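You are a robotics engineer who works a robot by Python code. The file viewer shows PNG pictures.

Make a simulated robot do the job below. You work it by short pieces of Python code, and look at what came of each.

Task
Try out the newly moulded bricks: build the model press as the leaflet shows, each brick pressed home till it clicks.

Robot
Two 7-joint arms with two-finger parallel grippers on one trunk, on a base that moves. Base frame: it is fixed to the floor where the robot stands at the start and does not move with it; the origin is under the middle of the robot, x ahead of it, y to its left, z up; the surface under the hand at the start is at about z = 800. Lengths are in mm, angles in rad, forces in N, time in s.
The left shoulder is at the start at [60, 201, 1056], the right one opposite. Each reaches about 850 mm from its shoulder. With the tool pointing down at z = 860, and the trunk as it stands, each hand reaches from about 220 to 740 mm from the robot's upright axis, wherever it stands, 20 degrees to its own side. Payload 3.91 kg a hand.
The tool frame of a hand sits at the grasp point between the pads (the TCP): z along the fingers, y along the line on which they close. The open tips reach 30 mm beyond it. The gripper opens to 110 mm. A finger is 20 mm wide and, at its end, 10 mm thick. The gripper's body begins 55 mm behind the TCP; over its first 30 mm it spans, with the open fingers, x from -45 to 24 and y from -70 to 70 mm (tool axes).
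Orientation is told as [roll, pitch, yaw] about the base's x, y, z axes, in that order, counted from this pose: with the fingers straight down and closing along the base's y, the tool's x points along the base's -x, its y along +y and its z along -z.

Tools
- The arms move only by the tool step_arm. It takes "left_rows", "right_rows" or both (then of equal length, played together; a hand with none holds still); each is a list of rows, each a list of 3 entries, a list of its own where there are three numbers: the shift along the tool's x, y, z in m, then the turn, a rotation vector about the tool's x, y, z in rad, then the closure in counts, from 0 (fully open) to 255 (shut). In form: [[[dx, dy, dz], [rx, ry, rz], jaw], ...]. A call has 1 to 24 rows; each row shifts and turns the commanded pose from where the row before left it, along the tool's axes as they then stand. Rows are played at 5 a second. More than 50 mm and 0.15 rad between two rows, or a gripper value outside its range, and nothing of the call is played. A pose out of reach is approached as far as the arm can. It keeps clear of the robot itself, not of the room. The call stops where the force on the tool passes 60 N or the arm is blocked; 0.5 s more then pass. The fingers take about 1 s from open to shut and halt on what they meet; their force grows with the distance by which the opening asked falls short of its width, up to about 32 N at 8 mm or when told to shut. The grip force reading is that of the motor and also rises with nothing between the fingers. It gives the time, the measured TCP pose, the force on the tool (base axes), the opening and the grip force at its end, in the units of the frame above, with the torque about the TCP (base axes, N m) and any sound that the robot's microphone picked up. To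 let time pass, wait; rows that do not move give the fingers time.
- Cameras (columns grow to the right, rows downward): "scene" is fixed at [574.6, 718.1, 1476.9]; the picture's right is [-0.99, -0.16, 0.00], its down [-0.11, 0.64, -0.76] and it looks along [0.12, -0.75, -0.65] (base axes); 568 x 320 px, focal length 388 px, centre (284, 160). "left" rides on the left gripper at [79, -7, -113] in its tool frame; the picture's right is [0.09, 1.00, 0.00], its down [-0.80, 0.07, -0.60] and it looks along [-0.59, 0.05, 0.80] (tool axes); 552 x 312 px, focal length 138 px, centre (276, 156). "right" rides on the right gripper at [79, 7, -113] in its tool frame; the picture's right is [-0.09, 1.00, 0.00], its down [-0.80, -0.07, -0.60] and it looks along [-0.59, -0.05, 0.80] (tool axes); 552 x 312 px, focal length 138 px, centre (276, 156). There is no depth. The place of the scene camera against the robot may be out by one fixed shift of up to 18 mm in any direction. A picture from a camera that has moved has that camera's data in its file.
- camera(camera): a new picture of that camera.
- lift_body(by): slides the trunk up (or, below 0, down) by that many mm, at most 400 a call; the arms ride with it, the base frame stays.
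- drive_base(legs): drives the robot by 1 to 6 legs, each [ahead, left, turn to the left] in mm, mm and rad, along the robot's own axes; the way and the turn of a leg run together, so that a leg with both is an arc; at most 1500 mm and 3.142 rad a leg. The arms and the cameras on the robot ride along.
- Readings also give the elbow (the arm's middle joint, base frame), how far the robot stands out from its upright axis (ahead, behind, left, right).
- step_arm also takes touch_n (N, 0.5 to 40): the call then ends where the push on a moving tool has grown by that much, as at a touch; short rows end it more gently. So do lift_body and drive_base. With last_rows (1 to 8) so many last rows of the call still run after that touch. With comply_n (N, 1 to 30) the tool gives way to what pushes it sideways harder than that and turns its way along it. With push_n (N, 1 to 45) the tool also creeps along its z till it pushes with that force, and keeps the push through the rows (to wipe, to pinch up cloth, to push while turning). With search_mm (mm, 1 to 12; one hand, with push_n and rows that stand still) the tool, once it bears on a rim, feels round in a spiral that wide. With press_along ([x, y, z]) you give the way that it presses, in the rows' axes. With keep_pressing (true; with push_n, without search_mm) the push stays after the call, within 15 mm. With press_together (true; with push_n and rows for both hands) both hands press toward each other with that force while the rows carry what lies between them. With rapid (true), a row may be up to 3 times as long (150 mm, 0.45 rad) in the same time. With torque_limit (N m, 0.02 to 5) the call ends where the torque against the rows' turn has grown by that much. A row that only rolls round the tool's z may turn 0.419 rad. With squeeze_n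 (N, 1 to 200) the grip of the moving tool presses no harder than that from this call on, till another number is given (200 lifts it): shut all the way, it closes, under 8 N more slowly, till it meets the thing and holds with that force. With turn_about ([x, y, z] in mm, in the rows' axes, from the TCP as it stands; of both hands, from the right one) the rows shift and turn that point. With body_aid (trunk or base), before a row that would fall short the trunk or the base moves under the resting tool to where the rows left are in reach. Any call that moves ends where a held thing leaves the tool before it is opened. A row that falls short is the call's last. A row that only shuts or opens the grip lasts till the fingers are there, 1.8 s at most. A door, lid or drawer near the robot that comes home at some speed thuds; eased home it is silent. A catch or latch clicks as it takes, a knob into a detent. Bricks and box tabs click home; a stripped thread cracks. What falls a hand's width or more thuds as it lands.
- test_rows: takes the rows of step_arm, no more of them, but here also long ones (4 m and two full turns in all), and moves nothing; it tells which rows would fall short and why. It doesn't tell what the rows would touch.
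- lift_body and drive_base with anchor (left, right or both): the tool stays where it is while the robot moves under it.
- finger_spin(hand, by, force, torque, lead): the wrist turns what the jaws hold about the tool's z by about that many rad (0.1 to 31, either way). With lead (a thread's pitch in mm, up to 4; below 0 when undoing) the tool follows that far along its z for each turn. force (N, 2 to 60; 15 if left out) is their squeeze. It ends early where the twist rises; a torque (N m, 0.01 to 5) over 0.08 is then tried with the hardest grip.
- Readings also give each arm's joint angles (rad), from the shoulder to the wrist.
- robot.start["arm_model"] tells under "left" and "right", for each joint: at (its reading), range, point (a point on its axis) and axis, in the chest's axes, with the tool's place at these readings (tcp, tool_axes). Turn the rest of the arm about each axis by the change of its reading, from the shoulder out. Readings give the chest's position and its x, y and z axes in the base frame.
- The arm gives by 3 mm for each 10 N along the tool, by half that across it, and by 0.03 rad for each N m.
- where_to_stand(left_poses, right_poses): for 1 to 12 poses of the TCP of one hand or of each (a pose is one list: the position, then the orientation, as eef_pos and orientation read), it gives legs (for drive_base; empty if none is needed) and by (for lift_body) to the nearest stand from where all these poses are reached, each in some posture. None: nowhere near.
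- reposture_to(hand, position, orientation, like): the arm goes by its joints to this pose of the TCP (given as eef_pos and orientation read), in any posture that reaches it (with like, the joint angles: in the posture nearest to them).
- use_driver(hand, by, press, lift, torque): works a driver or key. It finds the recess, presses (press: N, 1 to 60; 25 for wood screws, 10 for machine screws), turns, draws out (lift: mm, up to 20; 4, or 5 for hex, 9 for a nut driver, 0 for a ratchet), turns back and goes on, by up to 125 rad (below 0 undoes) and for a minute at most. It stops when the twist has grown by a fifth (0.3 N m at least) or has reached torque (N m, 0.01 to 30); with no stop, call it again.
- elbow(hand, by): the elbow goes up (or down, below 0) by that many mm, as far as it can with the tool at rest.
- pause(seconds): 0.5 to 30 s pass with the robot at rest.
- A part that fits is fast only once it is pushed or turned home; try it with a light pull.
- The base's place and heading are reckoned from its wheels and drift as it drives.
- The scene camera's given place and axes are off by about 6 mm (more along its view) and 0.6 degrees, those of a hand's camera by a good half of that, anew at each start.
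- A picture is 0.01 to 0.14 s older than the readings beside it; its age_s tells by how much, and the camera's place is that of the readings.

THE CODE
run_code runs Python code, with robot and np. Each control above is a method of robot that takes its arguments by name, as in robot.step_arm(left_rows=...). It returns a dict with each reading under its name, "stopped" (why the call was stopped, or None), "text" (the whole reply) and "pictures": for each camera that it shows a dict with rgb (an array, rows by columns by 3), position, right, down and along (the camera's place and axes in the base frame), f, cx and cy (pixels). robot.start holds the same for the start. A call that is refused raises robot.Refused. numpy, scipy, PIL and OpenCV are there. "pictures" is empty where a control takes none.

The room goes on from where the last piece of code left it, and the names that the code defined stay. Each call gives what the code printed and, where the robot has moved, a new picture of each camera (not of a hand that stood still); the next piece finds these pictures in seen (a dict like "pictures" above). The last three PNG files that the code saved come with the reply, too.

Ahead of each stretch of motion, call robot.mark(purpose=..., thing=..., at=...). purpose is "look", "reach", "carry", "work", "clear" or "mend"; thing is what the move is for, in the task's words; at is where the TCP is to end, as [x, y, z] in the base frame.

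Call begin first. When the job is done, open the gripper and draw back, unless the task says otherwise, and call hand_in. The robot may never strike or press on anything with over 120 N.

Request:
begin()

```text
The code runs in /workdir/runs/start0.
t: 0.0
left_eef_pos: [424.5, 217.5, 1066.2]
left_orientation: [0.0, 0.002, -0.001]
left_contact_force: [0.0, -0.4, -0.2]
left_wrist_torque: [-0.03, 0.0, 0.0]
left_width: 110.0
left_grasp_force: 0.1
left_joint angles: [-0.166, 0.237, 0.0, 1.728, -0.363, 1.257, 0.293]
left_elbow: [140.9, 302.3, 1366.1]
right_eef_pos: [362.4, -103.4, 1062.1]
right_orientation: [-0.001, 0.001, 0.001]
right_contact_force: [0.3, 0.1, 0.2]
right_wrist_torque: [-0.02, 0.03, -0.02]
right_width: 110.1
right_grasp_force: 0.0
right_joint angles: [-0.44, 0.229, 0.068, 1.892, -0.342, 1.216, 0.66]
right_elbow: [128.8, -283.5, 1373.4]
trunk travel left (down, up): [-500.0, 90.0]
robot x, y, heading: [-0.6, -5.1, -0.002]
stands out: [471.0, 287.0, 370.0, 355.0]
chest position: [1.7, 1.0, 1056.0]
chest axes: [[1.0, 0.0, -0.0014], [0.0, 1.0, -0.0002], [0.0014, 0.0002, 1.0]]
at 0 s; pictures: scene, right, left
```

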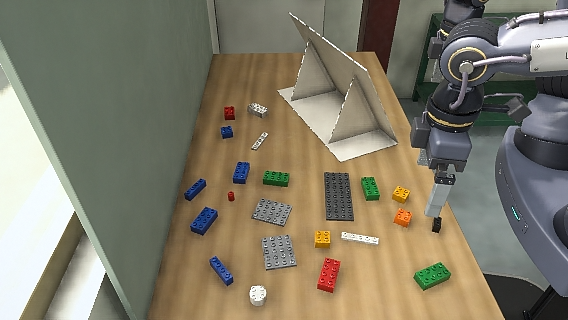

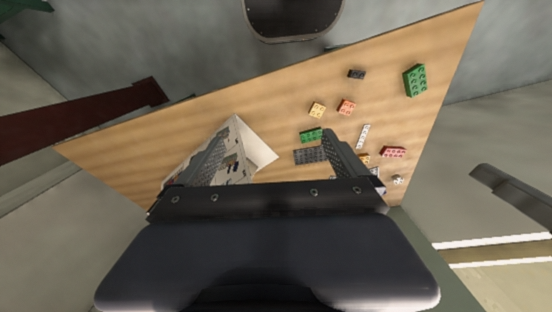

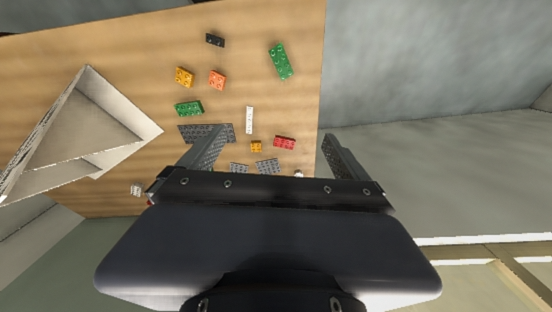

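```python
from PIL import Image
import cv2, json
print(robot.start.keys())
P=robot.start['pictures']
for k,v in P.items():
    print(k,{a:(np.round(b,4).tolist() if a!='rgb' else b.shape) for a,b in v.items()})
def up(im,s,name,box=None):
    if box is not None:
        im=im[box[1]:box[3],box[0]:box[2]]
    Image.fromarray(im).resize((int(im.shape[1]*s),int(im.shape[0]*s)),Image.LANCZOS).save(name)
up(P['scene']['rgb'],4,'s.png',(130,0,500,320))
up(P['right']['rgb'],3,'r.png')
up(P['left']['rgb'],3,'l.png')
print(robot.start['arm_model'])
print(robot.start['text'])
```

```text
dict_keys(['stopped', 'text', 't', 'left_eef_pos', 'left_orientation', 'left_contact_force', 'left_wrist_torque', 'left_width', 'left_grasp_force', 'left_joint angles', 'left_elbow', 'right_eef_pos', 'right_orientation', 'right_contact_force', 'right_wrist_torque', 'right_width', 'right_grasp_force', 'right_joint angles', 'right_elbow', 'trunk travel left (down, up)', 'robot x, y, heading', 'stands out', 'chest position', 'chest axes', 'pictures', 'arm_model'])
scene {'position': [574.6, 718.1, 1476.9], 'right': [-0.9865, -0.1635, 0.0], 'down': [-0.1058, 0.6384, -0.7624], 'along': [0.1246, -0.7522, -0.6471], 'f': 388.2, 'cx': 284.0, 'cy': 160.0, 'age_s': 0.045, 'rgb': (320, 568, 3)}
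right {'position': [283.7, -97.6, 1174.4], 'right': [0.09, 0.9959, 0.0001], 'down': [0.8017, -0.0726, 0.5934], 'along': [0.591, -0.0533, -0.8049], 'f': 138.4, 'cx': 276.0, 'cy': 156.0, 'age_s': 0.031, 'rgb': (312, 552, 3)}
left {'position': [346.5, 209.6, 1178.8], 'right': [-0.0882, 0.9961, 0.0003], 'down': [0.8006, 0.0706, 0.5949], 'along': [0.5925, 0.0527, -0.8038], 'f': 138.4, 'cx': 276.0, 'cy': 156.0, 'age_s': 0.029, 'rgb': (312, 552, 3)}
{'left': {'at': [-0.16563, 0.23771, -0.00035, 1.72718, -0.36355, 1.25646, 0.29269], 'range': [[-2.25147, 2.25147], [-1.46608, 2.05949], [-2.56563, 2.56563], [0.03491, 2.6529], [-2.86234, 2.86234], [-2.00713, 2.00713], [-3.00197, 3.00197]], 'point': [[58.7, 146.0, -150.8], [58.5, 201.2, 0.4], [81.9, 231.2, 94.3], [136.5, 301.4, 313.6], [227.5, 274.0, 282.9], [420.8, 215.8, 217.7], [421.0, 215.8, 147.7]], 'axis': [[-0.0014, 0.3427, 0.9395], [0.1654, 0.9266, -0.3378], [-0.231, -0.2966, -0.9267], [0.1651, 0.9267, -0.3377], [-0.9112, 0.2744, 0.3074], [0.2886, 0.9575, 0.0007], [-0.0019, -0.0002, 1.0]], 'slides': [False, False, False, False, False, False, False], 'tcp': [421.2, 215.8, 12.6], 'tool_axes': [[-1.0, 0.0, -0.0019], [0.0, 1.0, 0.0002], [0.0019, 0.0002, -1.0]]}, 'right': {'at': [-0.43965, 0.22934, 0.06842, 1.89264, -0.34208, 1.21562, 0.65921], 'range': [[-2.25147, 2.25147], [-1.46608, 2.05949], [-2.56563, 2.56563], [0.03491, 2.6529], [-2.86234, 2.86234], [-2.00713, 2.00713], [-3.00197, 3.00197]], 'point': [[58.7, -146.4, -150.9], [58.5, -201.6, 0.3], [79.2, -226.3, 96.4], [127.6, -283.8, 320.8], [201.6, -226.5, 286.2], [359.0, -104.6, 212.8], [359.1, -104.6, 142.8]], 'axis': [[0.0014, 0.3431, -0.9393], [-0.4261, 0.8499, 0.3099], [0.2044, -0.2432, 0.9482], [-0.4854, 0.816, 0.3139], [0.7418, 0.5744, -0.3461], [-0.6125, 0.7905, -0.0009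], [0.0019, 0.0004, -1.0]], 'slides': [False, False, False, False, False, False, False], 'tcp': [359.4, -104.5, 7.8], 'tool_axes': [[-1.0, 0.0, -0.0019], [0.0, 1.0, 0.0004], [0.0019, 0.0004, -1.0]]}}
t: 0.0
left_eef_pos: [424.5, 217.5, 1066.2]
left_orientation: [0.0, 0.002, -0.001]
left_contact_force: [0.0, -0.4, -0.2]
left_wrist_torque: [-0.03, 0.0, 0.0]
left_width: 110.0
left_grasp_force: 0.1
left_joint angles: [-0.166, 0.237, 0.0, 1.728, -0.363, 1.257, 0.293]
left_elbow: [140.9, 302.3, 1366.1]
right_eef_pos: [362.4, -103.4, 1062.1]
right_orientation: [-0.001, 0.001, 0.001]
right_contact_force: [0.3, 0.1, 0.2]
right_wrist_torque: [-0.02, 0.03, -0.02]
right_width: 110.1
right_grasp_force: 0.0
right_joint angles: [-0.44, 0.229, 0.068, 1.892, -0.342, 1.216, 0.66]
right_elbow: [128.8, -283.5, 1373.4]
trunk travel left (down, up): [-500.0, 90.0]
robot x, y, heading: [-0.6, -5.1, -0.002]
stands out: [471.0, 287.0, 370.0, 355.0]
chest position: [1.7, 1.0, 1056.0]
chest axes: [[1.0, 0.0, -0.0014], [0.0, 1.0, -0.0002], [0.0014, 0.0002, 1.0]]
at 0 s; pictures: s.png, r.png, l.png
```

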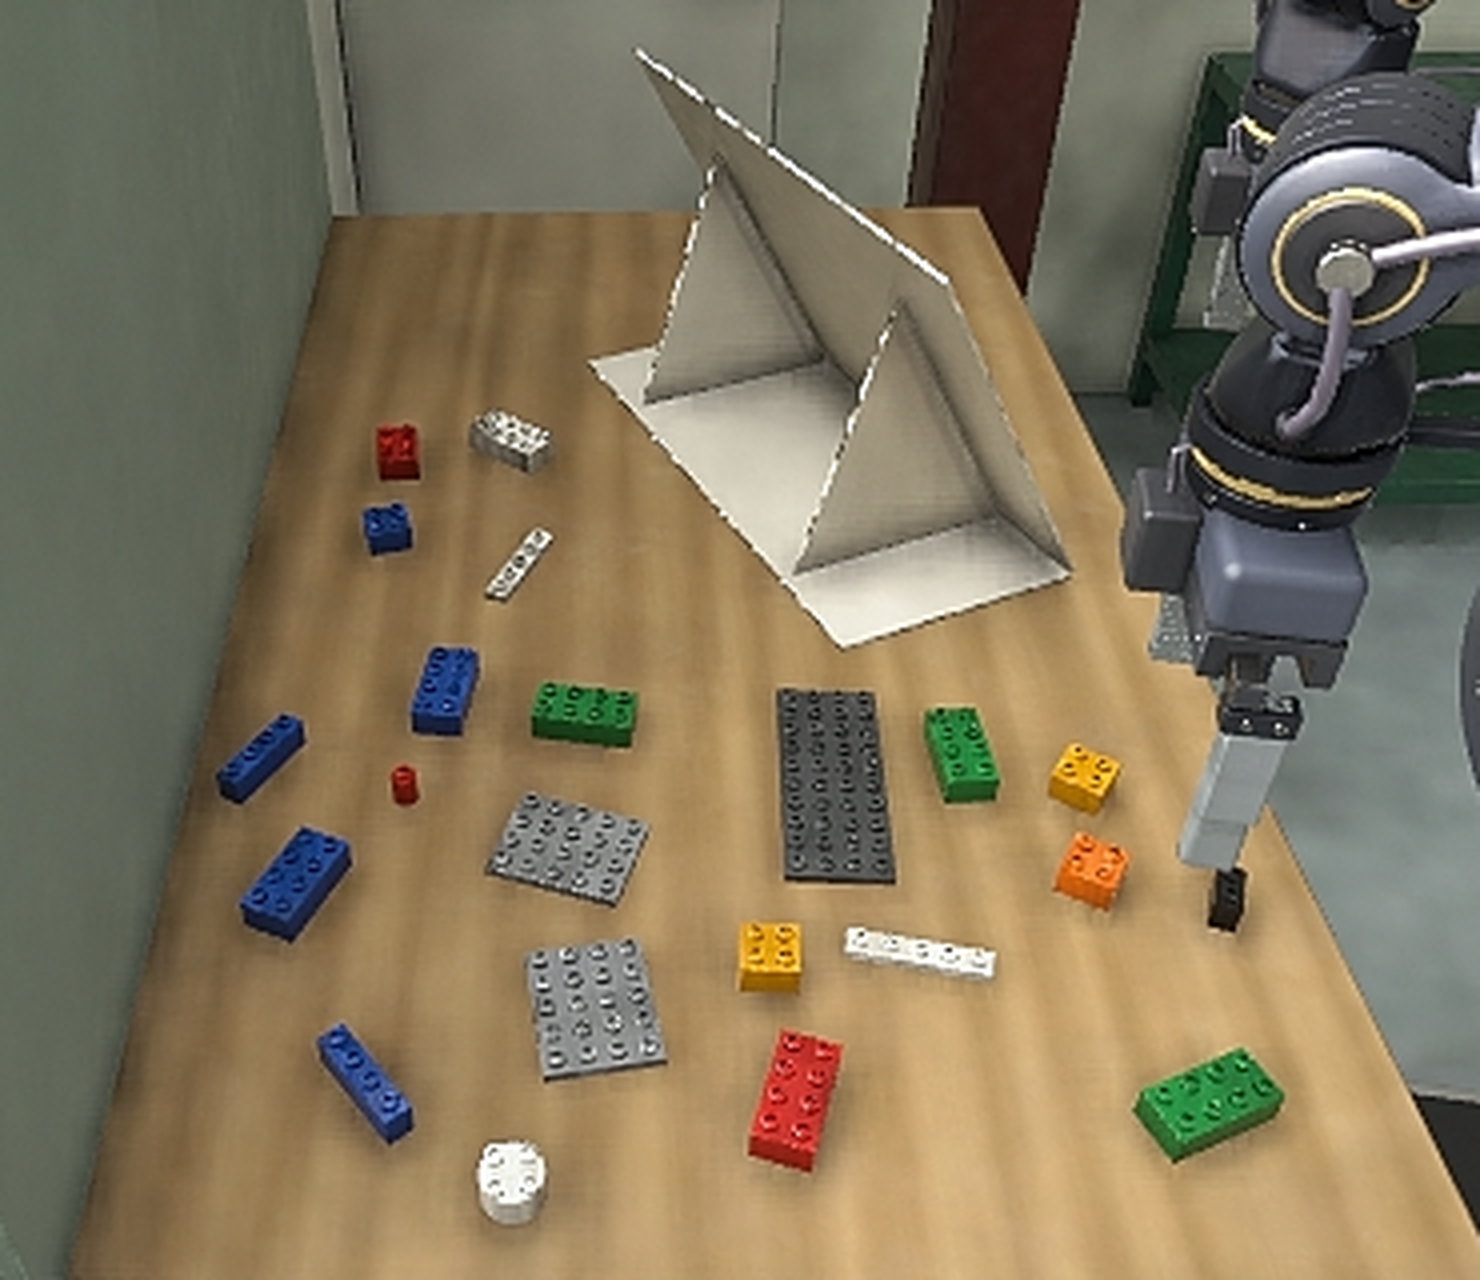

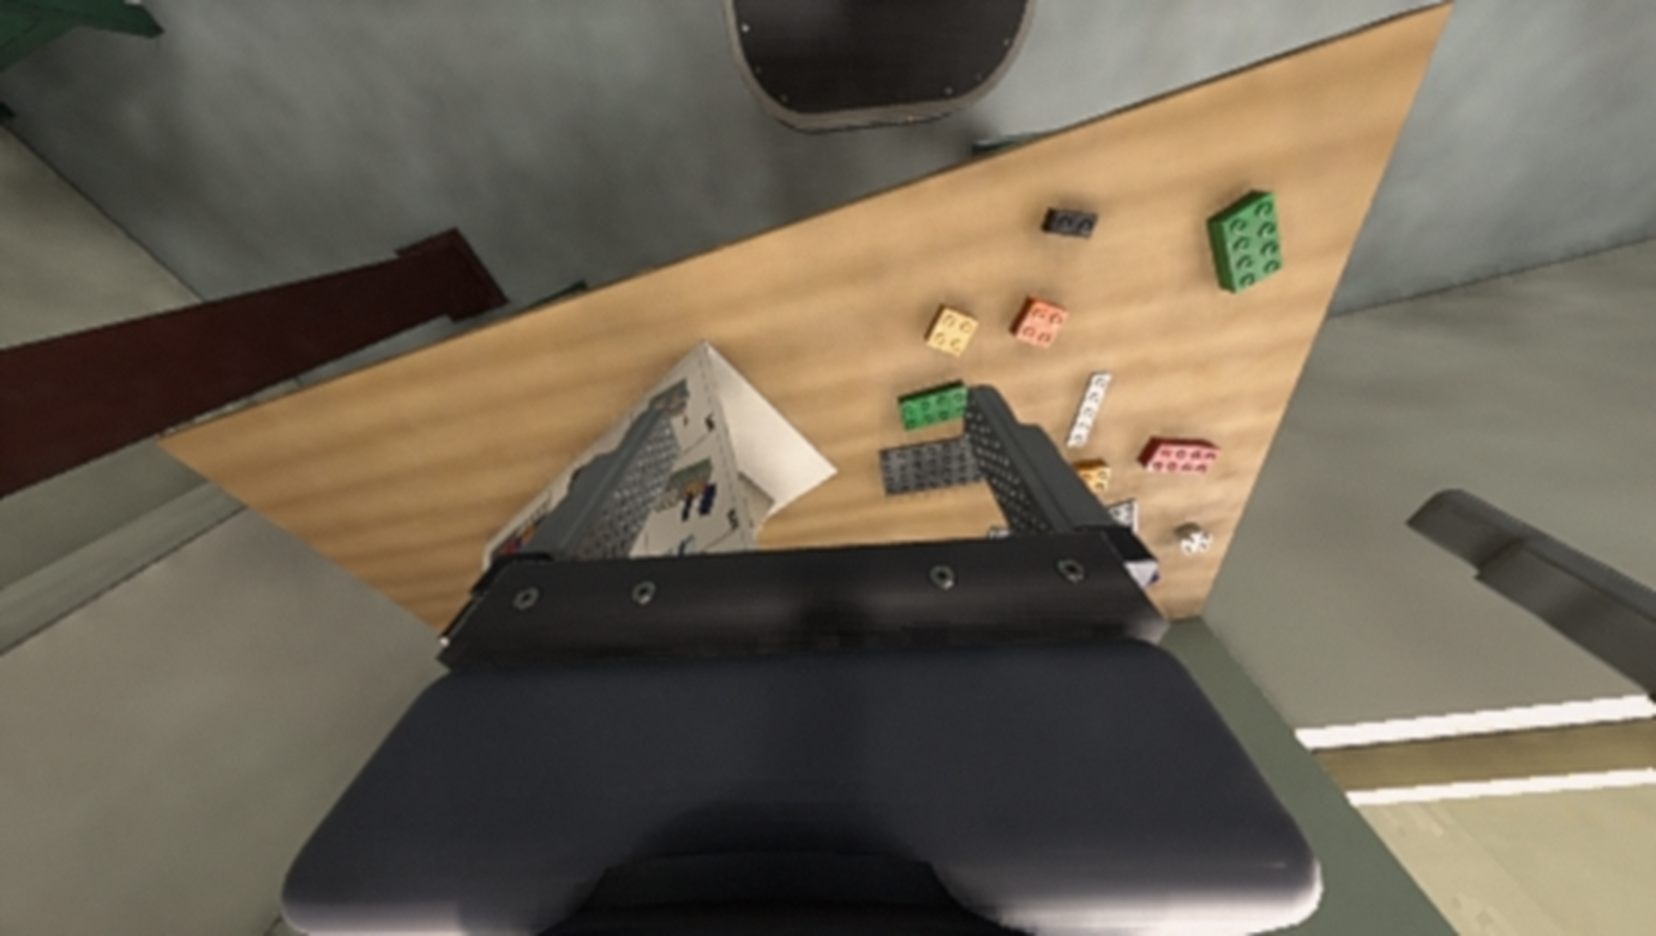

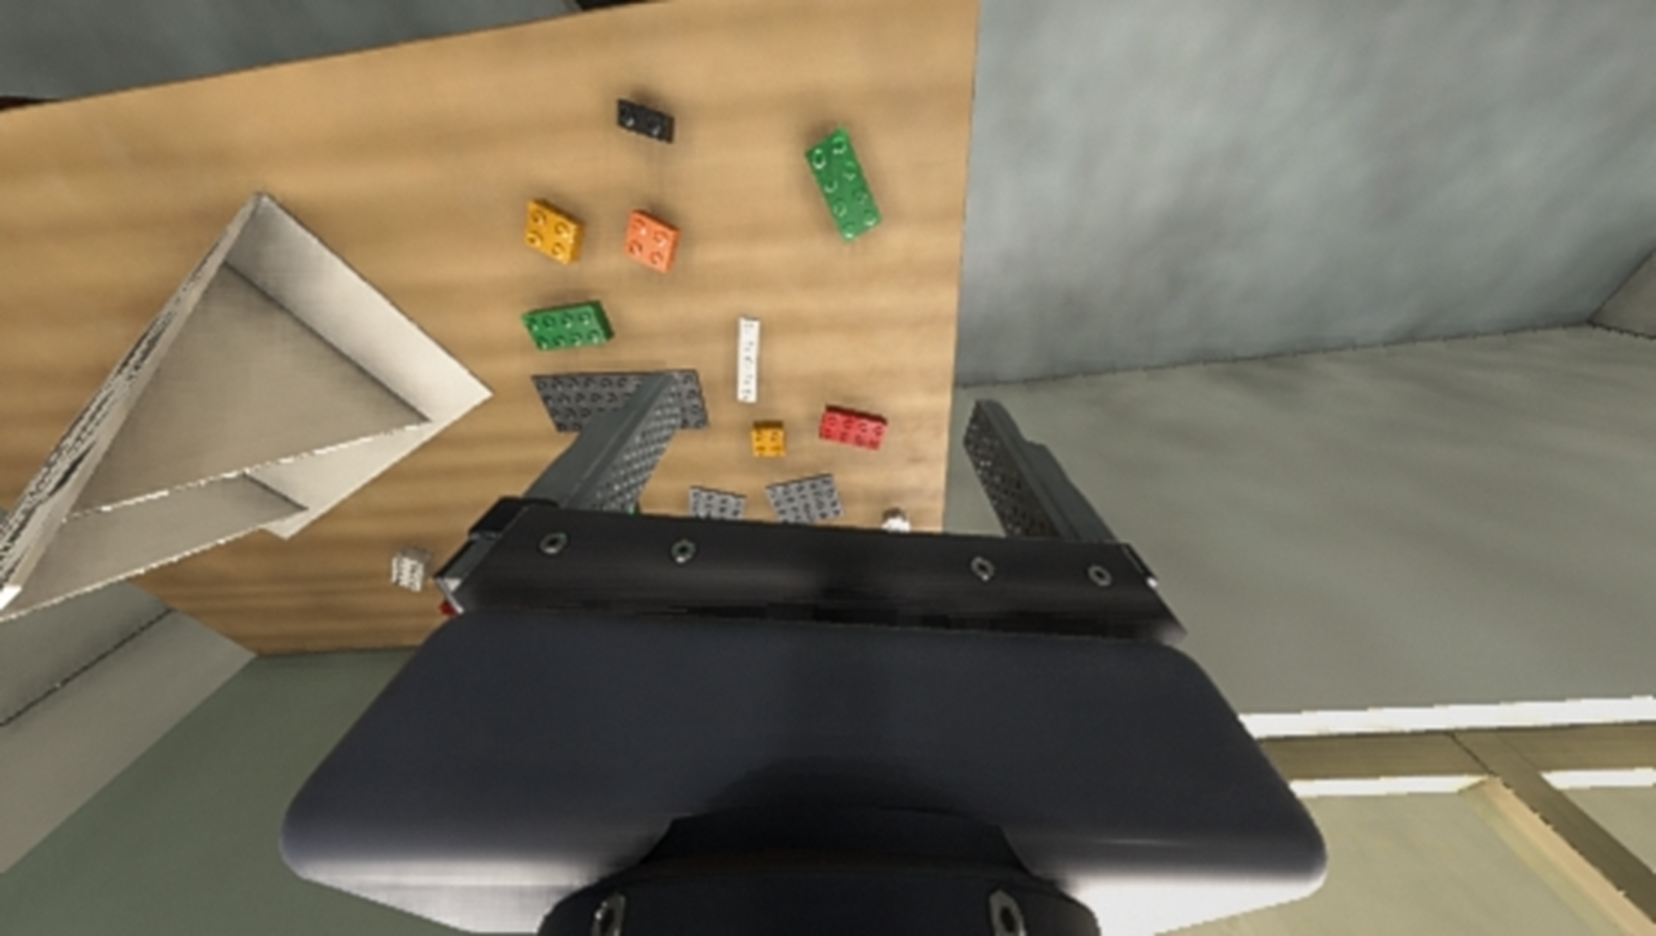

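```python
from scipy.spatial.transform import Rotation as Rot
np.set_printoptions(precision=1,suppress=True,linewidth=160)
def ray(c,u,v):
    d=np.array(c['along'])+np.array(c['right'])*(u-c['cx'])/c['f']+np.array(c['down'])*(v-c['cy'])/c['f']
    return np.array(c['position'],float),d/np.linalg.norm(d)
def onz(c,u,v,z=800):
    o,d=ray(c,u,v); return o+d*(z-o[2])/d[2]
def proj(c,p):
    q=np.array(p,float)-np.array(c['position'])
    z=q@np.array(c['along'])
    return np.stack([c['cx']+c['f']*(q@np.array(c['right']))/z, c['cy']+c['f']*(q@np.array(c['down']))/z],-1)
def tri(obs):
    A=np.zeros((3,3));b=np.zeros(3)
    for c,u,v in obs:
        o,d=ray(c,u,v);M=np.eye(3)-np.outer(d,d);A+=M;b+=M@o
    p=np.linalg.solve(A,b)
    return p,[np.round(proj(c,p)-[u,v],1).tolist() for c,u,v in obs]
S=P['scene'];L=P['left'];R=P['right']
def s4(u,v): return (S,130+u/4,v/4)
def l3(u,v): return (L,u/3,v/3)
def r3(u,v): return (R,u/3,v/3)
print('front corner',tri([s4(1070,573),l3(262,192),r3(706,340)]))
print('back corner',tri([s4(843,648),l3(492,394),r3(837,470)]))
print('back far',tri([s4(588,362),l3(285,539)]))
print('top near',tri([s4(948,281),l3(2,603)]))
print('green',tri([s4(1210,1090),l3(843,185),r3(1252,242)]))
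print('red',tri([s4(797,1090),l3(853,430),r3(1182,458)]))
print('black',tri([s4(1228,888),l3(645,120),r3(1072,222)]))
for n,(u,v) in dict(tabfarL=(332,216),tabfarR=(980,208),wallnear=(70,1270),edge=(1470,1240),pl1=(777,690),pl2=(875,692),pl3=(895,880),pl4=(785,878)).items():
    print(n,onz(*s4(u,v)))
print(onz(*r3(160,435)),onz(*r3(1452,2)),onz(*r3(1200,615)))
def ortho(c,x0,x1,y0,y1,z,s):
    # rows: x from x1 down to x0; cols: y from y1 to y0  (robot's view)
    xs=np.arange(x1,x0,-1/s);ys=np.arange(y1,y0,-1/s)
    X,Y=np.meshgrid(xs,ys,indexing='ij')
    uv=proj(c,np.stack([X,Y,np.full_like(X,z)],-1)).astype(np.float32)
    return cv2.remap(c['rgb'],uv[...,0]-0.5,uv[...,1]-0.5,cv2.INTER_CUBIC)
im=ortho(S,250,950,-700,400,810,1.4)
for x in range(300,950,100):
    cv2.line(im,(0,int((950-x)*1.4)),(im.shape[1],int((950-x)*1.4)),(255,255,255),1);cv2.putText(im,str(x),(0,int((950-x)*1.4)),0,0.5,(255,255,0))
for y in range(-600,400,100):
    cv2.line(im,(int((400-y)*1.4),0),(int((400-y)*1.4),im.shape[0]),(255,255,255),1);cv2.putText(im,str(y),(int((400-y)*1.4),15),0,0.5,(255,255,0))
Image.fromarray(im).save('o.png')
```

```text
front corner (array([ 401.8, -219.6,  791.3]), [[-2.0, -3.1], [2.5, -1.2], [0.7, -1.9]])
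back corner (array([ 561. , -108.8,  793.2]), [[-2.5, -3.9], [1.3, -1.7], [1.1, -1.6]])
back far (array([ 788.8, -434.1,  804.6]), [[0.3, -2.3], [3.0, -1.1]])
top near (array([ 518.6, -102.7, 1071.4]), [[1.3, -3.2], [12.6, -3.3]])
green (array([359.6, 227. , 806.9]), [[-2.3, -2.5], [2.2, 0.1], [-0.1, -2.0]])
red (array([566. , 258.7, 807.9]), [[-3.5, -3.8], [1.1, -0.6], [0.8, -2.0]])
black (array([333.6,  86.3, 804. ]), [[-2.6, -2.4], [2.3, -0.7], [0.4, -2.1]])
tabfarL [1089.6 -664.6  800. ]
tabfarR [ 454.4 -788.4  800. ]
wallnear [877.9 409.7 800. ]
edge [244.8 290.1 800. ]
pl1 [593.7 -36.3 800. ]
pl2 [530.8 -44.8 800. ]
pl3 [513.5 113.8 800. ]
pl4 [575.5 122.5 800. ]
[ 451.7 -822.4  800. ] [239.5 290.6 800. ] [885.2 414.4 800. ]
at 0 s; pictures: o.png
```

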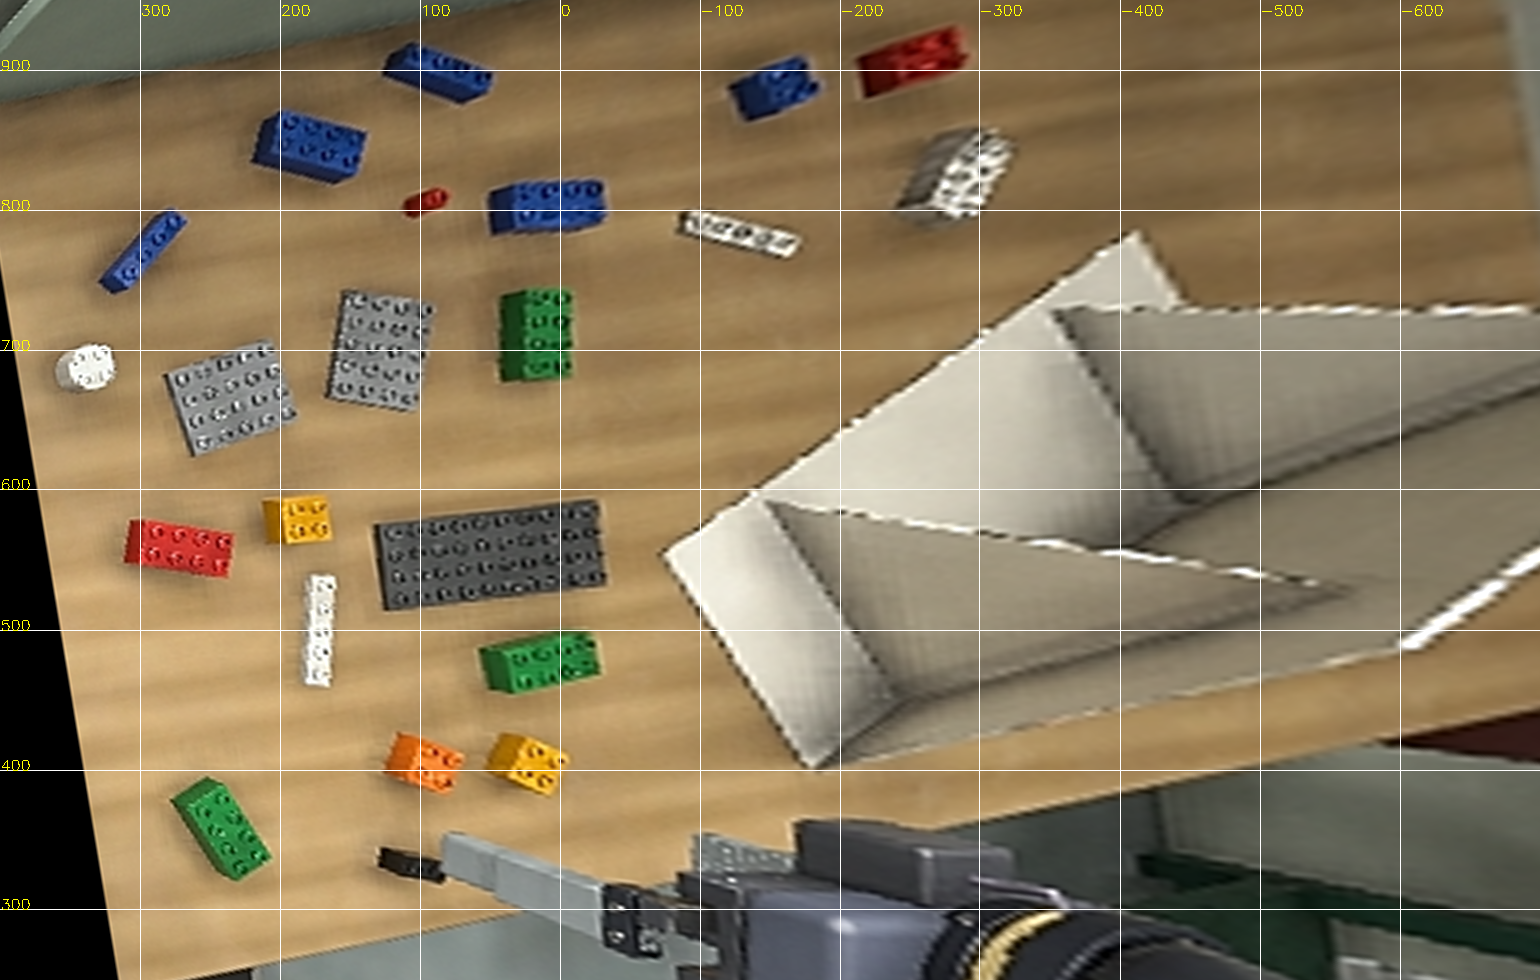

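```python
R0=np.diag([-1.,1,-1])
def RR(o): return Rot.from_euler('xyz',o).as_matrix()@R0
def OO(Rm): return Rot.from_matrix(Rm@R0.T).as_euler('xyz')
last=dict(robot.start)
def pose(h,r=None):
    r=r or last
    return np.array(r[h+'_eef_pos'],float),RR(r[h+'_orientation'])
jaw={'left':0,'right':0}
def w2c(w): return int(round(np.clip(255*(1-w/110),0,255)))
from scipy.interpolate import PchipInterpolator, CubicSpline
from scipy.spatial.transform import Slerp
def plan(p0,Ra,wps,j0,j1=None,step=40,rstep=0.12,n=None,ease=True,jspan=(0,1)):
    # wps: list of (pos,R); smooth path through them -> rows
    ps=[p0]+[np.array(w[0],float) for w in wps]; Rs=[Ra]+[w[1] for w in wps]
    d=[max(np.linalg.norm(ps[i+1]-ps[i])/step, Rot.from_matrix(Rs[i].T@Rs[i+1]).magnitude()/rstep,1e-3) for i in range(len(ps)-1)]
    s=np.r_[0,np.cumsum(d)]
    f=PchipInterpolator(s,np.array(ps)); sl=Slerp(s,Rot.from_matrix(np.array(Rs)))
    N=n or max(1,int(np.ceil(s[-1]*(1.15 if ease else 1))))
    while True:
        t=np.linspace(0,1,N+1)
        if ease and N>=4:
            v=np.ones(N); v[0]=0.55; v[-1]=0.4; v[-2]=0.8
            t=np.r_[0,np.cumsum(v)]/v.sum()
        ss=np.clip(t*s[-1],0,s[-1]); pp=f(ss); rr=sl(ss).as_matrix()
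        rows=[];ok=True
        for i in range(N):
            dp=rr[i].T@(pp[i+1]-pp[i]); dr=Rot.from_matrix(rr[i].T@rr[i+1]).as_rotvec()
            if np.linalg.norm(dp)>49 or np.linalg.norm(dr)>0.147: ok=False
            a=np.clip(((i+1)/N-jspan[0])/(jspan[1]-jspan[0]),0,1)
            j=j0 if j1 is None else int(round(j0+(j1-j0)*a))
            rows.append([(dp/1000).tolist(),dr.tolist(),j])
        if ok: return rows
        N+=1
LOG=[]
def rec(r):
    global last
    last=r
    for k,v in r.get('pictures',{}).items():
        LOG.append(dict(cam=k,pic=v,r={a:b for a,b in r.items() if a!='pictures'}))
    return r
def brief(r,h):
    print('t',r['t'],h,r[h+'_eef_pos'],r[h+'_orientation'],'F',r[h+'_contact_force'],'T',r[h+'_wrist_torque'],'w',r[h+'_width'],'g',r[h+'_grasp_force'],'stop',r['stopped'])
    ex=[l for l in r['text'].split('\n') if not any(l.startswith(k) for k in ('t:','left_','right_','trunk travel','robot x','stands out','chest '))]
    if ex: print('   ',ex)
def move(h,wps,j=None,test=False,step=40,rstep=0.12,jspan=(0,1),ease=True,n=None,**kw):
    p0,Ra=pose(h)
    rows=plan(p0,Ra,wps,jaw[h],j,step,rstep,n=n,ease=ease,jspan=jspan)
    if test:
        print(len(rows),robot.test_rows(**{h+'_rows':rows[:24]})['text']);return
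    for i in range(0,len(rows),24):
        r=rec(robot.step_arm(**{h+'_rows':rows[i:i+24]},**kw))
        if r['stopped']: break
    if j is not None: jaw[h]=j
    brief(r,h);return r
for k,v in P.items(): LOG.append(dict(cam=k,pic=v,r={a:b for a,b in robot.start.items() if a!='pictures'}))
# leaflet geometry
e_back=np.array([0.82,0.572,0]); e_w=np.array([0.572,-0.82,0])
c0=onz(*s4(1070,573)); c1=onz(*s4(843,648)); c2=onz(*s4(588,362))
print(c0,c1,c2)
def onplane(c,u,v,p,n):
    o,d=ray(c,u,v); return o+d*((p-o)@n)/(d@n)
ew=(c2-c1)/np.linalg.norm(c2-c1)
t0=onplane(*s4(948,281),c0,ew); t1=onplane(*s4(638,50),c2,ew)
print(ew,t0,t1,np.linalg.norm(t0-c0),np.linalg.norm(c2-c1))
```

```text
[ 399.1 -193.9  800. ] [553.6 -85.4 800. ] [ 788.5 -426.7  800. ]
[ 0.6 -0.8  0. ] [ 519.7 -110.9 1059.3] [ 751.6 -452.1 1057.4] 297.83671169594777 414.2509417241167
at 0 s; pictures: none, as the robot has not moved
```

```python
CAMT={'right':np.array([79,7,-113.]),'left':np.array([79,-7,-113.])}
eb=np.array([0.822,0.569,0]); ew=np.array([0.569,-0.822,0]); eu=eb*0.49+np.array([0,0,0.872]); nn=np.cross(ew,eu); print(nn)
LC=np.array([402,-210,800.])+ew*210+eu*149
def leafpose(a,b,d,down):
    C=LC+ew*a+eu*b+nn*d
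    Rm=RR([0,-(np.pi/2-np.radians(down)),np.arctan2(eb[1],eb[0])])
    return C-Rm@CAMT['right'],Rm
pA,RA=leafpose(0,0,275,49)
print(pA,OO(RA),RA)
mid=(np.array([370,-290,1075.]),RR([0,-0.35,0.3]))
move('right',[mid,(pA,RA)],test=True)
```

```text
[-0.7 -0.5  0.5]
[ 498.4 -407.2 1031.1] [-0.  -0.7  0.6] [[-0.6 -0.6  0.5]
 [-0.4  0.8  0.4]
 [-0.7 -0.  -0.8]]
11 every row is in reach
at 0 s; pictures: scene
```

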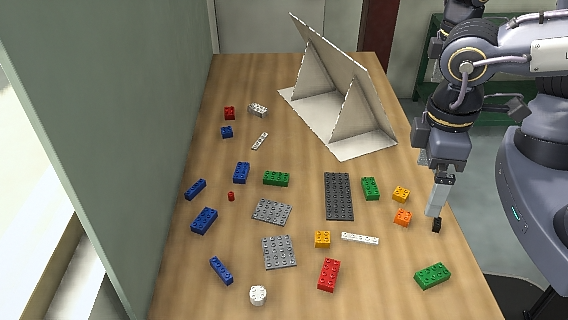

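```python
robot.mark(purpose='look',thing='leaflet',at=pA.round().tolist())
r=move('right',[mid,(pA,RA)])
def rect(c,s=3.5,a0=-230,a1=230,b0=-165,b1=165,O=None):
    O=LC if O is None else O
    A,B=np.meshgrid(np.arange(a0,a1,1/s),np.arange(b1,b0,-1/s))
    uv=proj(c,O+A[...,None]*ew+B[...,None]*eu).astype(np.float32)
    return cv2.remap(c['rgb'],uv[...,0]-0.5,uv[...,1]-0.5,cv2.INTER_LANCZOS4)
LA=r['pictures']['right']
Image.fromarray(rect(LA)).save('leaf.png')
```

```text
t 2.7 right [498.2, -412.8, 1029.8] [0.004, -0.716, 0.6] F [-0.3, -0.5, -0.7] T [0.02, -0.03, 0.0] w 110.1 g 0.0 stop None
    ["right joints allow a turn about the tool's z of: [4.887, -1.396]"]
Traceback (most recent call last):
  File "code5", line 9, in <module>
    LA=r['pictures']['right']
       ~~~~~~~~~~~~~^^^^^^^^^
KeyError: 'right'
at 3 s; pictures: scene, right
```

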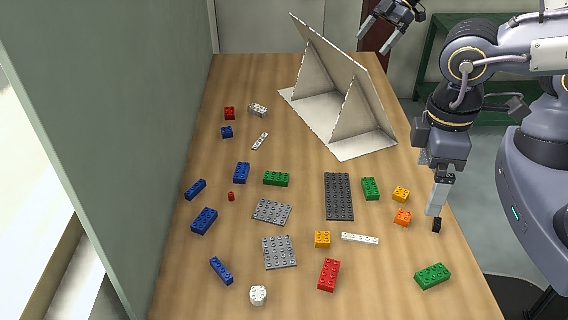

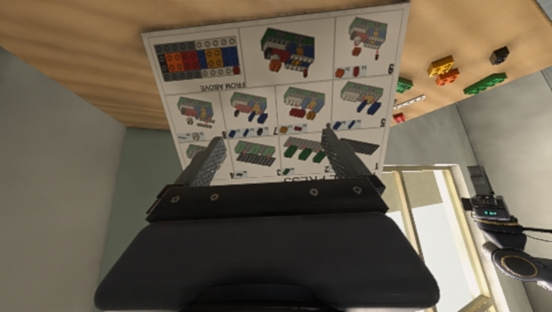

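```python
def cam(h):
    r=robot.camera(camera=h); 
    c=r['pictures'][h]
    LOG.append(dict(cam=h,pic=c,r={a:b for a,b in last.items() if a!='pictures'}))
    return c
def rect(c,s=3.5,a0=-230,a1=230,b0=-165,b1=165,O=None):
    O=LC if O is None else O
    A,B=np.meshgrid(np.arange(a0,a1,1/s),np.arange(b1,b0,-1/s))
    uv=proj(c,O+A[...,None]*ew+B[...,None]*eu).astype(np.float32)
    return cv2.remap(c['rgb'],uv[...,0]-0.5,uv[...,1]-0.5,cv2.INTER_LANCZOS4)
rr=robot.camera(camera='right'); print(rr.keys()); print(rr['text'])
LA=cam('right')
print(last['text'])
Image.fromarray(rect(LA)).save('leaf.png')
```

```text
dict_keys(['stopped', 'text', 'taken', 'pictures'])
taken
t: 2.7
left_eef_pos: [424.4, 216.0, 1067.6]
left_orientation: [0.0, 0.002, -0.001]
left_contact_force: [-1.5, -0.1, -0.6]
left_wrist_torque: [-0.01, -0.02, -0.01]
left_width: 110.0
left_grasp_force: 0.1
left_joint angles: [-0.166, 0.237, 0.0, 1.728, -0.363, 1.258, 0.291]
left_elbow: [138.7, 302.8, 1371.4]
right_eef_pos: [498.2, -412.8, 1029.8]
right_orientation: [0.004, -0.716, 0.6]
right_contact_force: [-0.3, -0.5, -0.7]
right_wrist_torque: [0.02, -0.03, 0.0]
right_width: 110.1
right_grasp_force: 0.0
right_joint angles: [0.159, 0.349, -0.579, 1.597, 0.764, 0.972, -1.74]
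right_elbow: [174.3, -326.0, 1347.6]
right joints allow a turn about the tool's z of: [4.887, -1.396]
trunk travel left (down, up): [-500.0, 90.0]
robot x, y, heading: [-0.6, -5.1, -0.002]
stands out: [558.0, 287.0, 369.0, 547.0]
chest position: [1.7, -1.1, 1055.5]
chest axes: [[1.0, -0.0001, -0.0017], [0.0001, 1.0, 0.0006], [0.0017, -0.0006, 1.0]]
at 3 s; pictures: leaf.png
```

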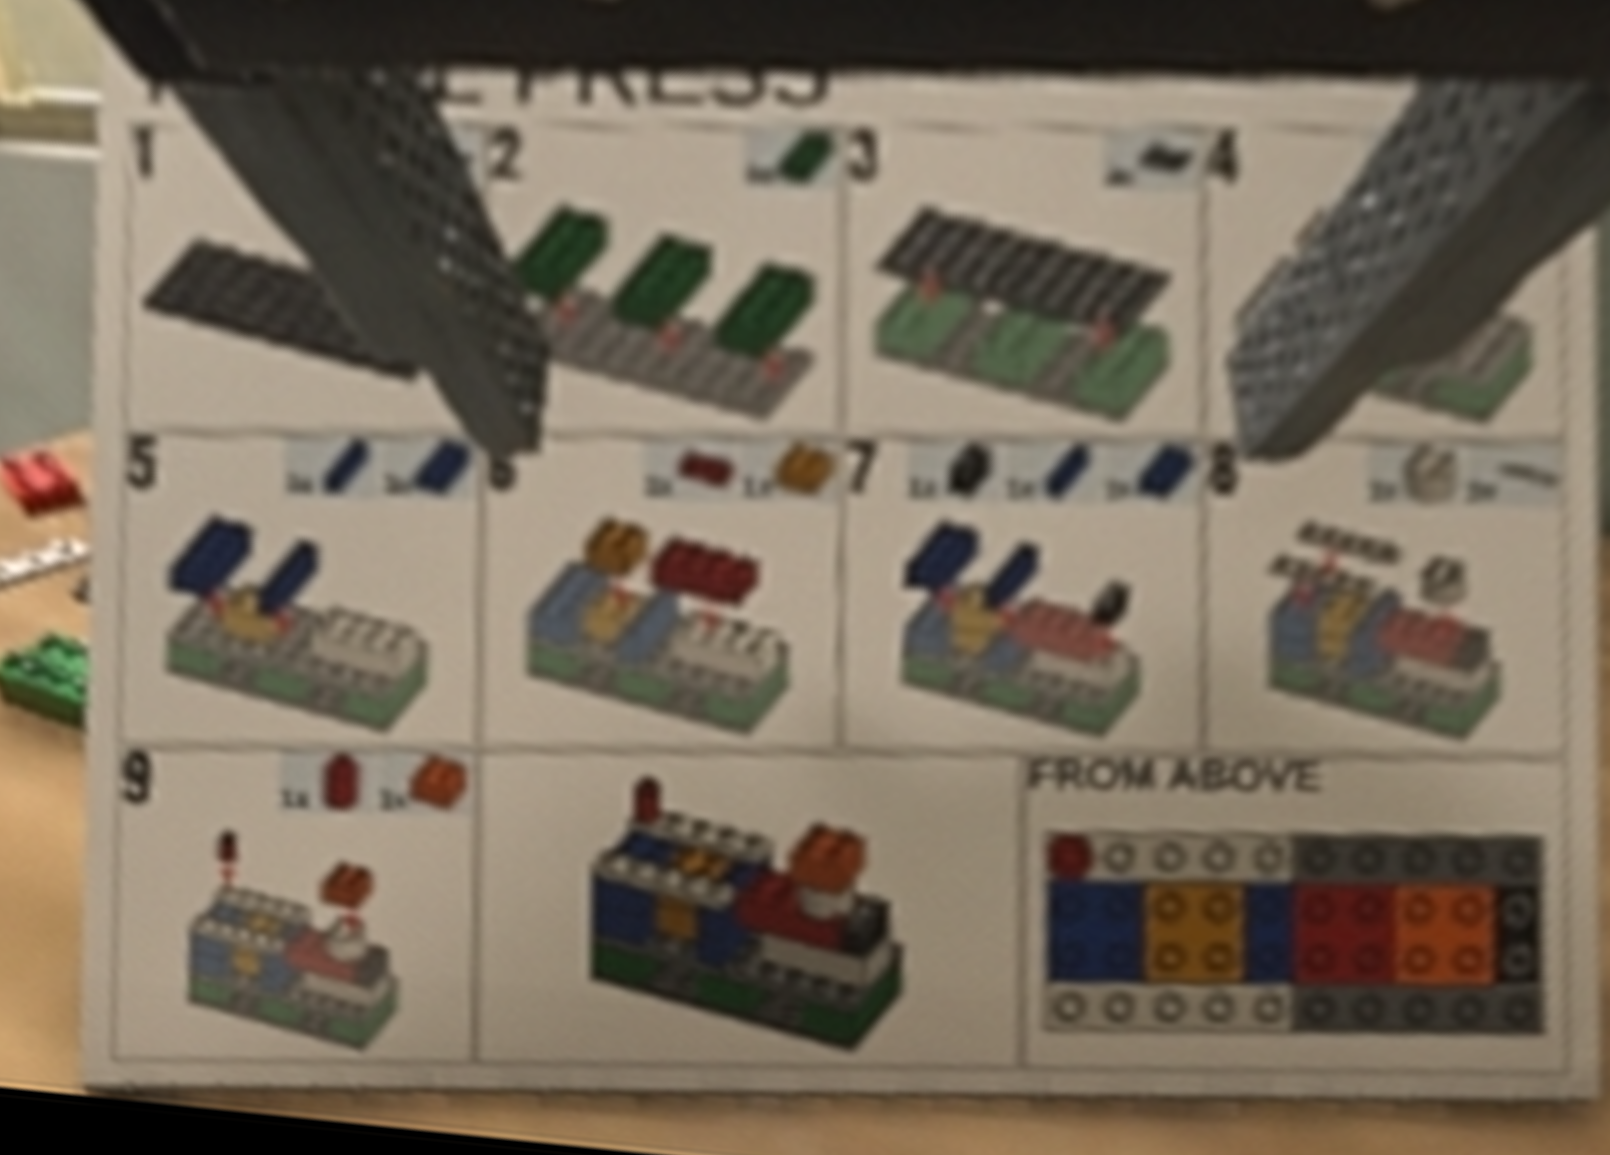

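```python
# refine leaflet plane from its corners in the hand picture
from scipy.optimize import least_squares
def r2uv(c,px,py,s=3.5,a0=-230,b1=165): return proj(c,LC+(a0+px/s)*ew+(b1-py/s)*eu)
pts=[((-210,-148.5),(83,1087)),((210,-148.5),(1597,1098))]
print([ (onz(LA,*r2uv(LA,*q),800)) for _,q in pts])
pB,RB=leafpose(150,-12,180,32)
tips=[pB+RB@np.array([x,y,30]) for x in(-10,10) for y in(-65,65)]
print(pB,[round((t-LC)@nn) for t in tips], 'cam',pB+RB@CAMT['right'])
move('right',[(pB,RB)],test=True)
```

```text
[array([ 405.7, -209. ,  800. ]), array([ 650.6, -568.7,  800. ])]
[ 650.2 -484.4 1014.7] [33, 33, 34, 34] cam [ 533.  -557.  1007.6]
5 every row is in reach
at 3 s; pictures: scene
```

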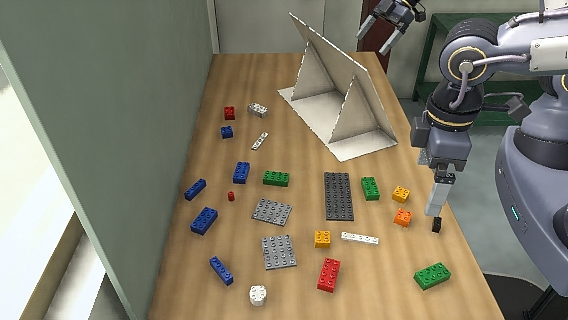

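```python
robot.mark(purpose='look',thing='leaflet',at=pB.round().tolist())
r=move('right',[(pB,RB)])
LB=cam('right')
Image.fromarray(rect(LB,s=5.5,a0=-50,a1=230,b0=-70,b1=165)).save('leaf.png')
```

```text
t 4.2 right [652.8, -482.3, 1016.3] [0.004, -1.016, 0.605] F [-0.7, -0.4, 0.1] T [0.03, -0.02, 0.01] w 110.1 g 0.1 stop None
    ["right joints allow a turn about the tool's z of: [4.712, -1.222]"]
at 4 s; pictures: scene, right, leaf.png
```

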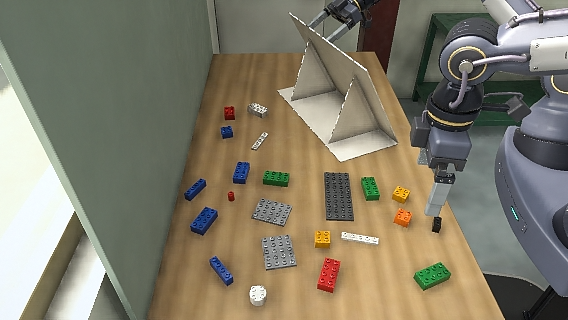

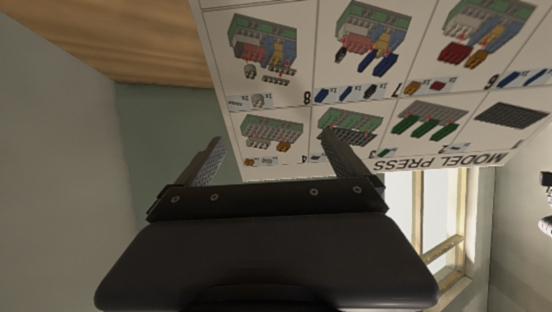

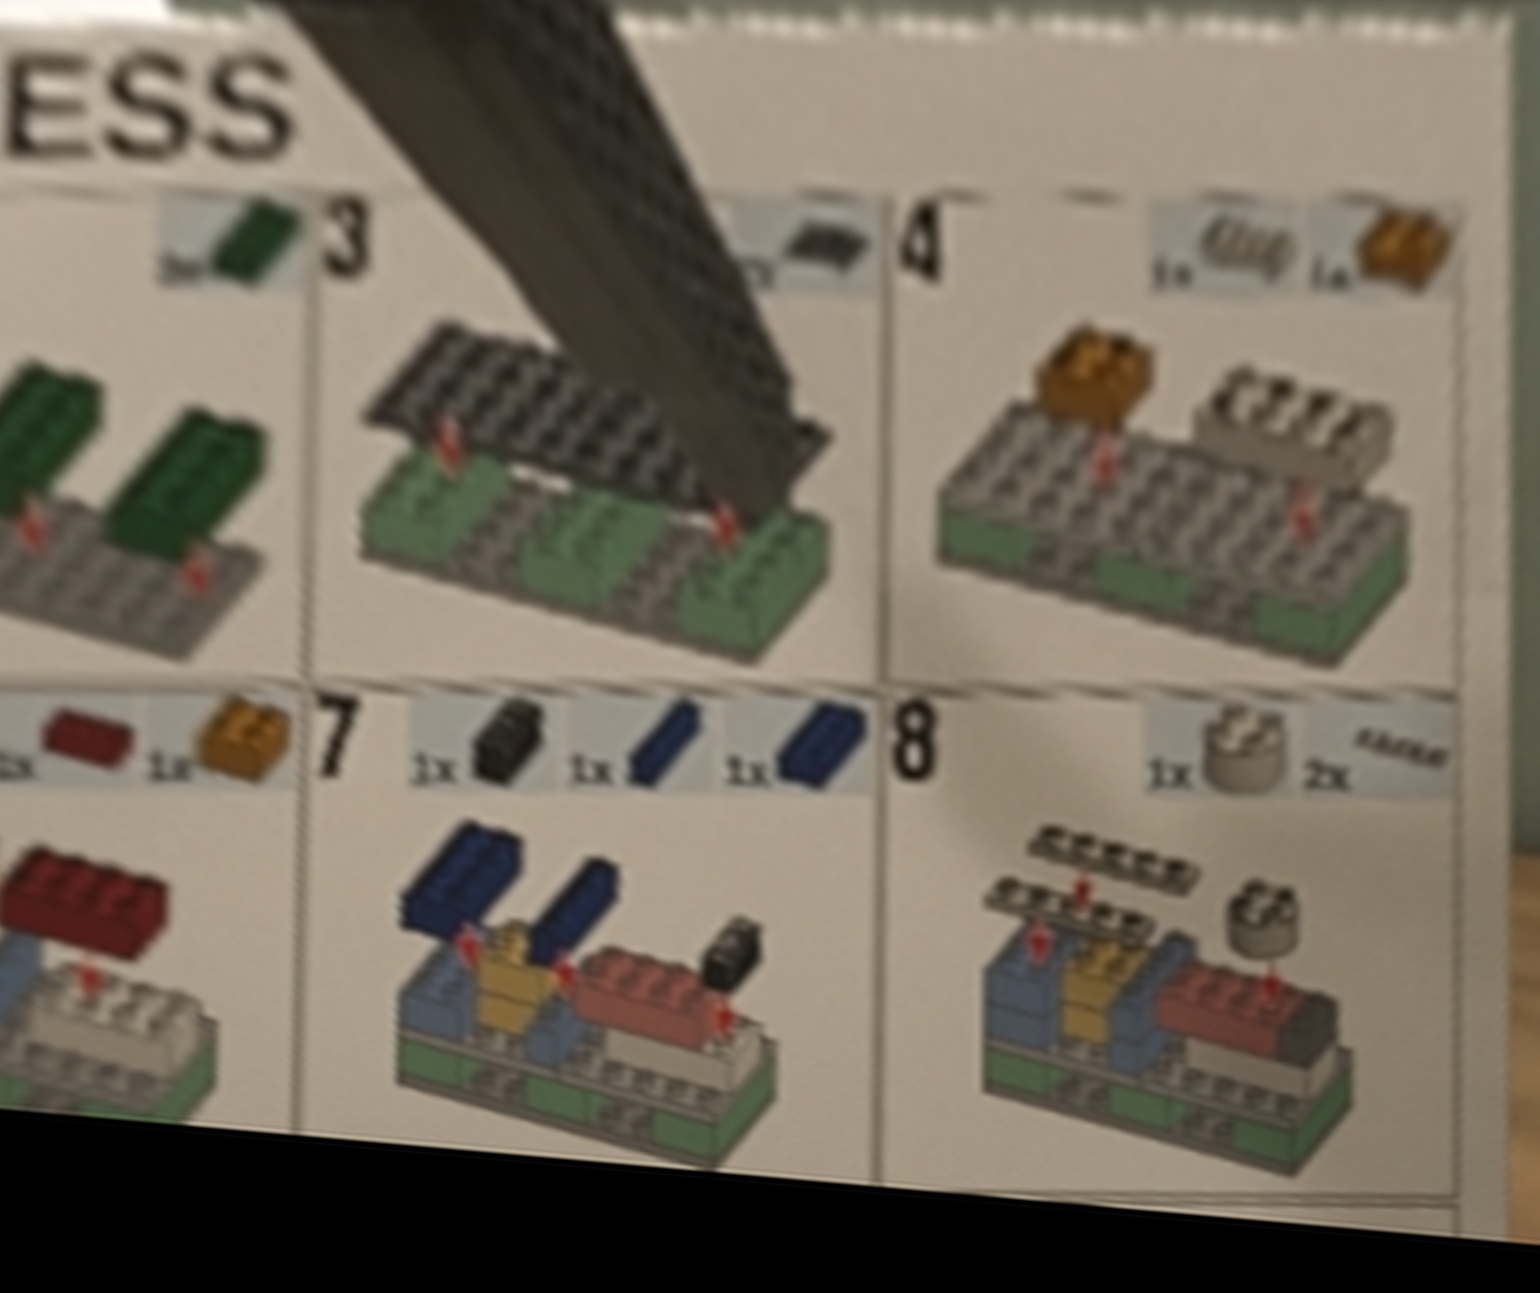

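```python
def avgcam(h,n=6):
    cs=[robot.camera(camera=h)['pictures'][h] for i in range(n)]
    c=dict(cs[0]); c['rgb']=np.clip(np.mean([x['rgb'].astype(float) for x in cs],0)+0.5,0,255).astype(np.uint8)
    print('frame diff',np.abs(cs[0]['rgb'].astype(float)-cs[-1]['rgb']).mean())
    return c
LB2=avgcam('right')
def sharp(im,s,a=1.2,g=1.35):
    f=im.astype(np.float32); b=cv2.GaussianBlur(f,(0,0),s)
    return np.clip((f+a*(f-b))*g,0,255).astype(np.uint8)
Image.fromarray(sharp(rect(LB2,s=6,a0=-230,a1=20,b0=-55,b1=165),7)).save('leaf.png')
Image.fromarray(sharp(rect(LB2,s=8,a0=10,a1=225,b0=-55,b1=130),8)).save('leaf2.png')
Image.fromarray(sharp(rect(LA,s=5,a0=-210,a1=120,b0=-145,b1=45),8)).save('leaf3.png')
```

```text
frame diff 2.9290884739254306
at 4 s; pictures: leaf.png, leaf2.png, leaf3.png
```

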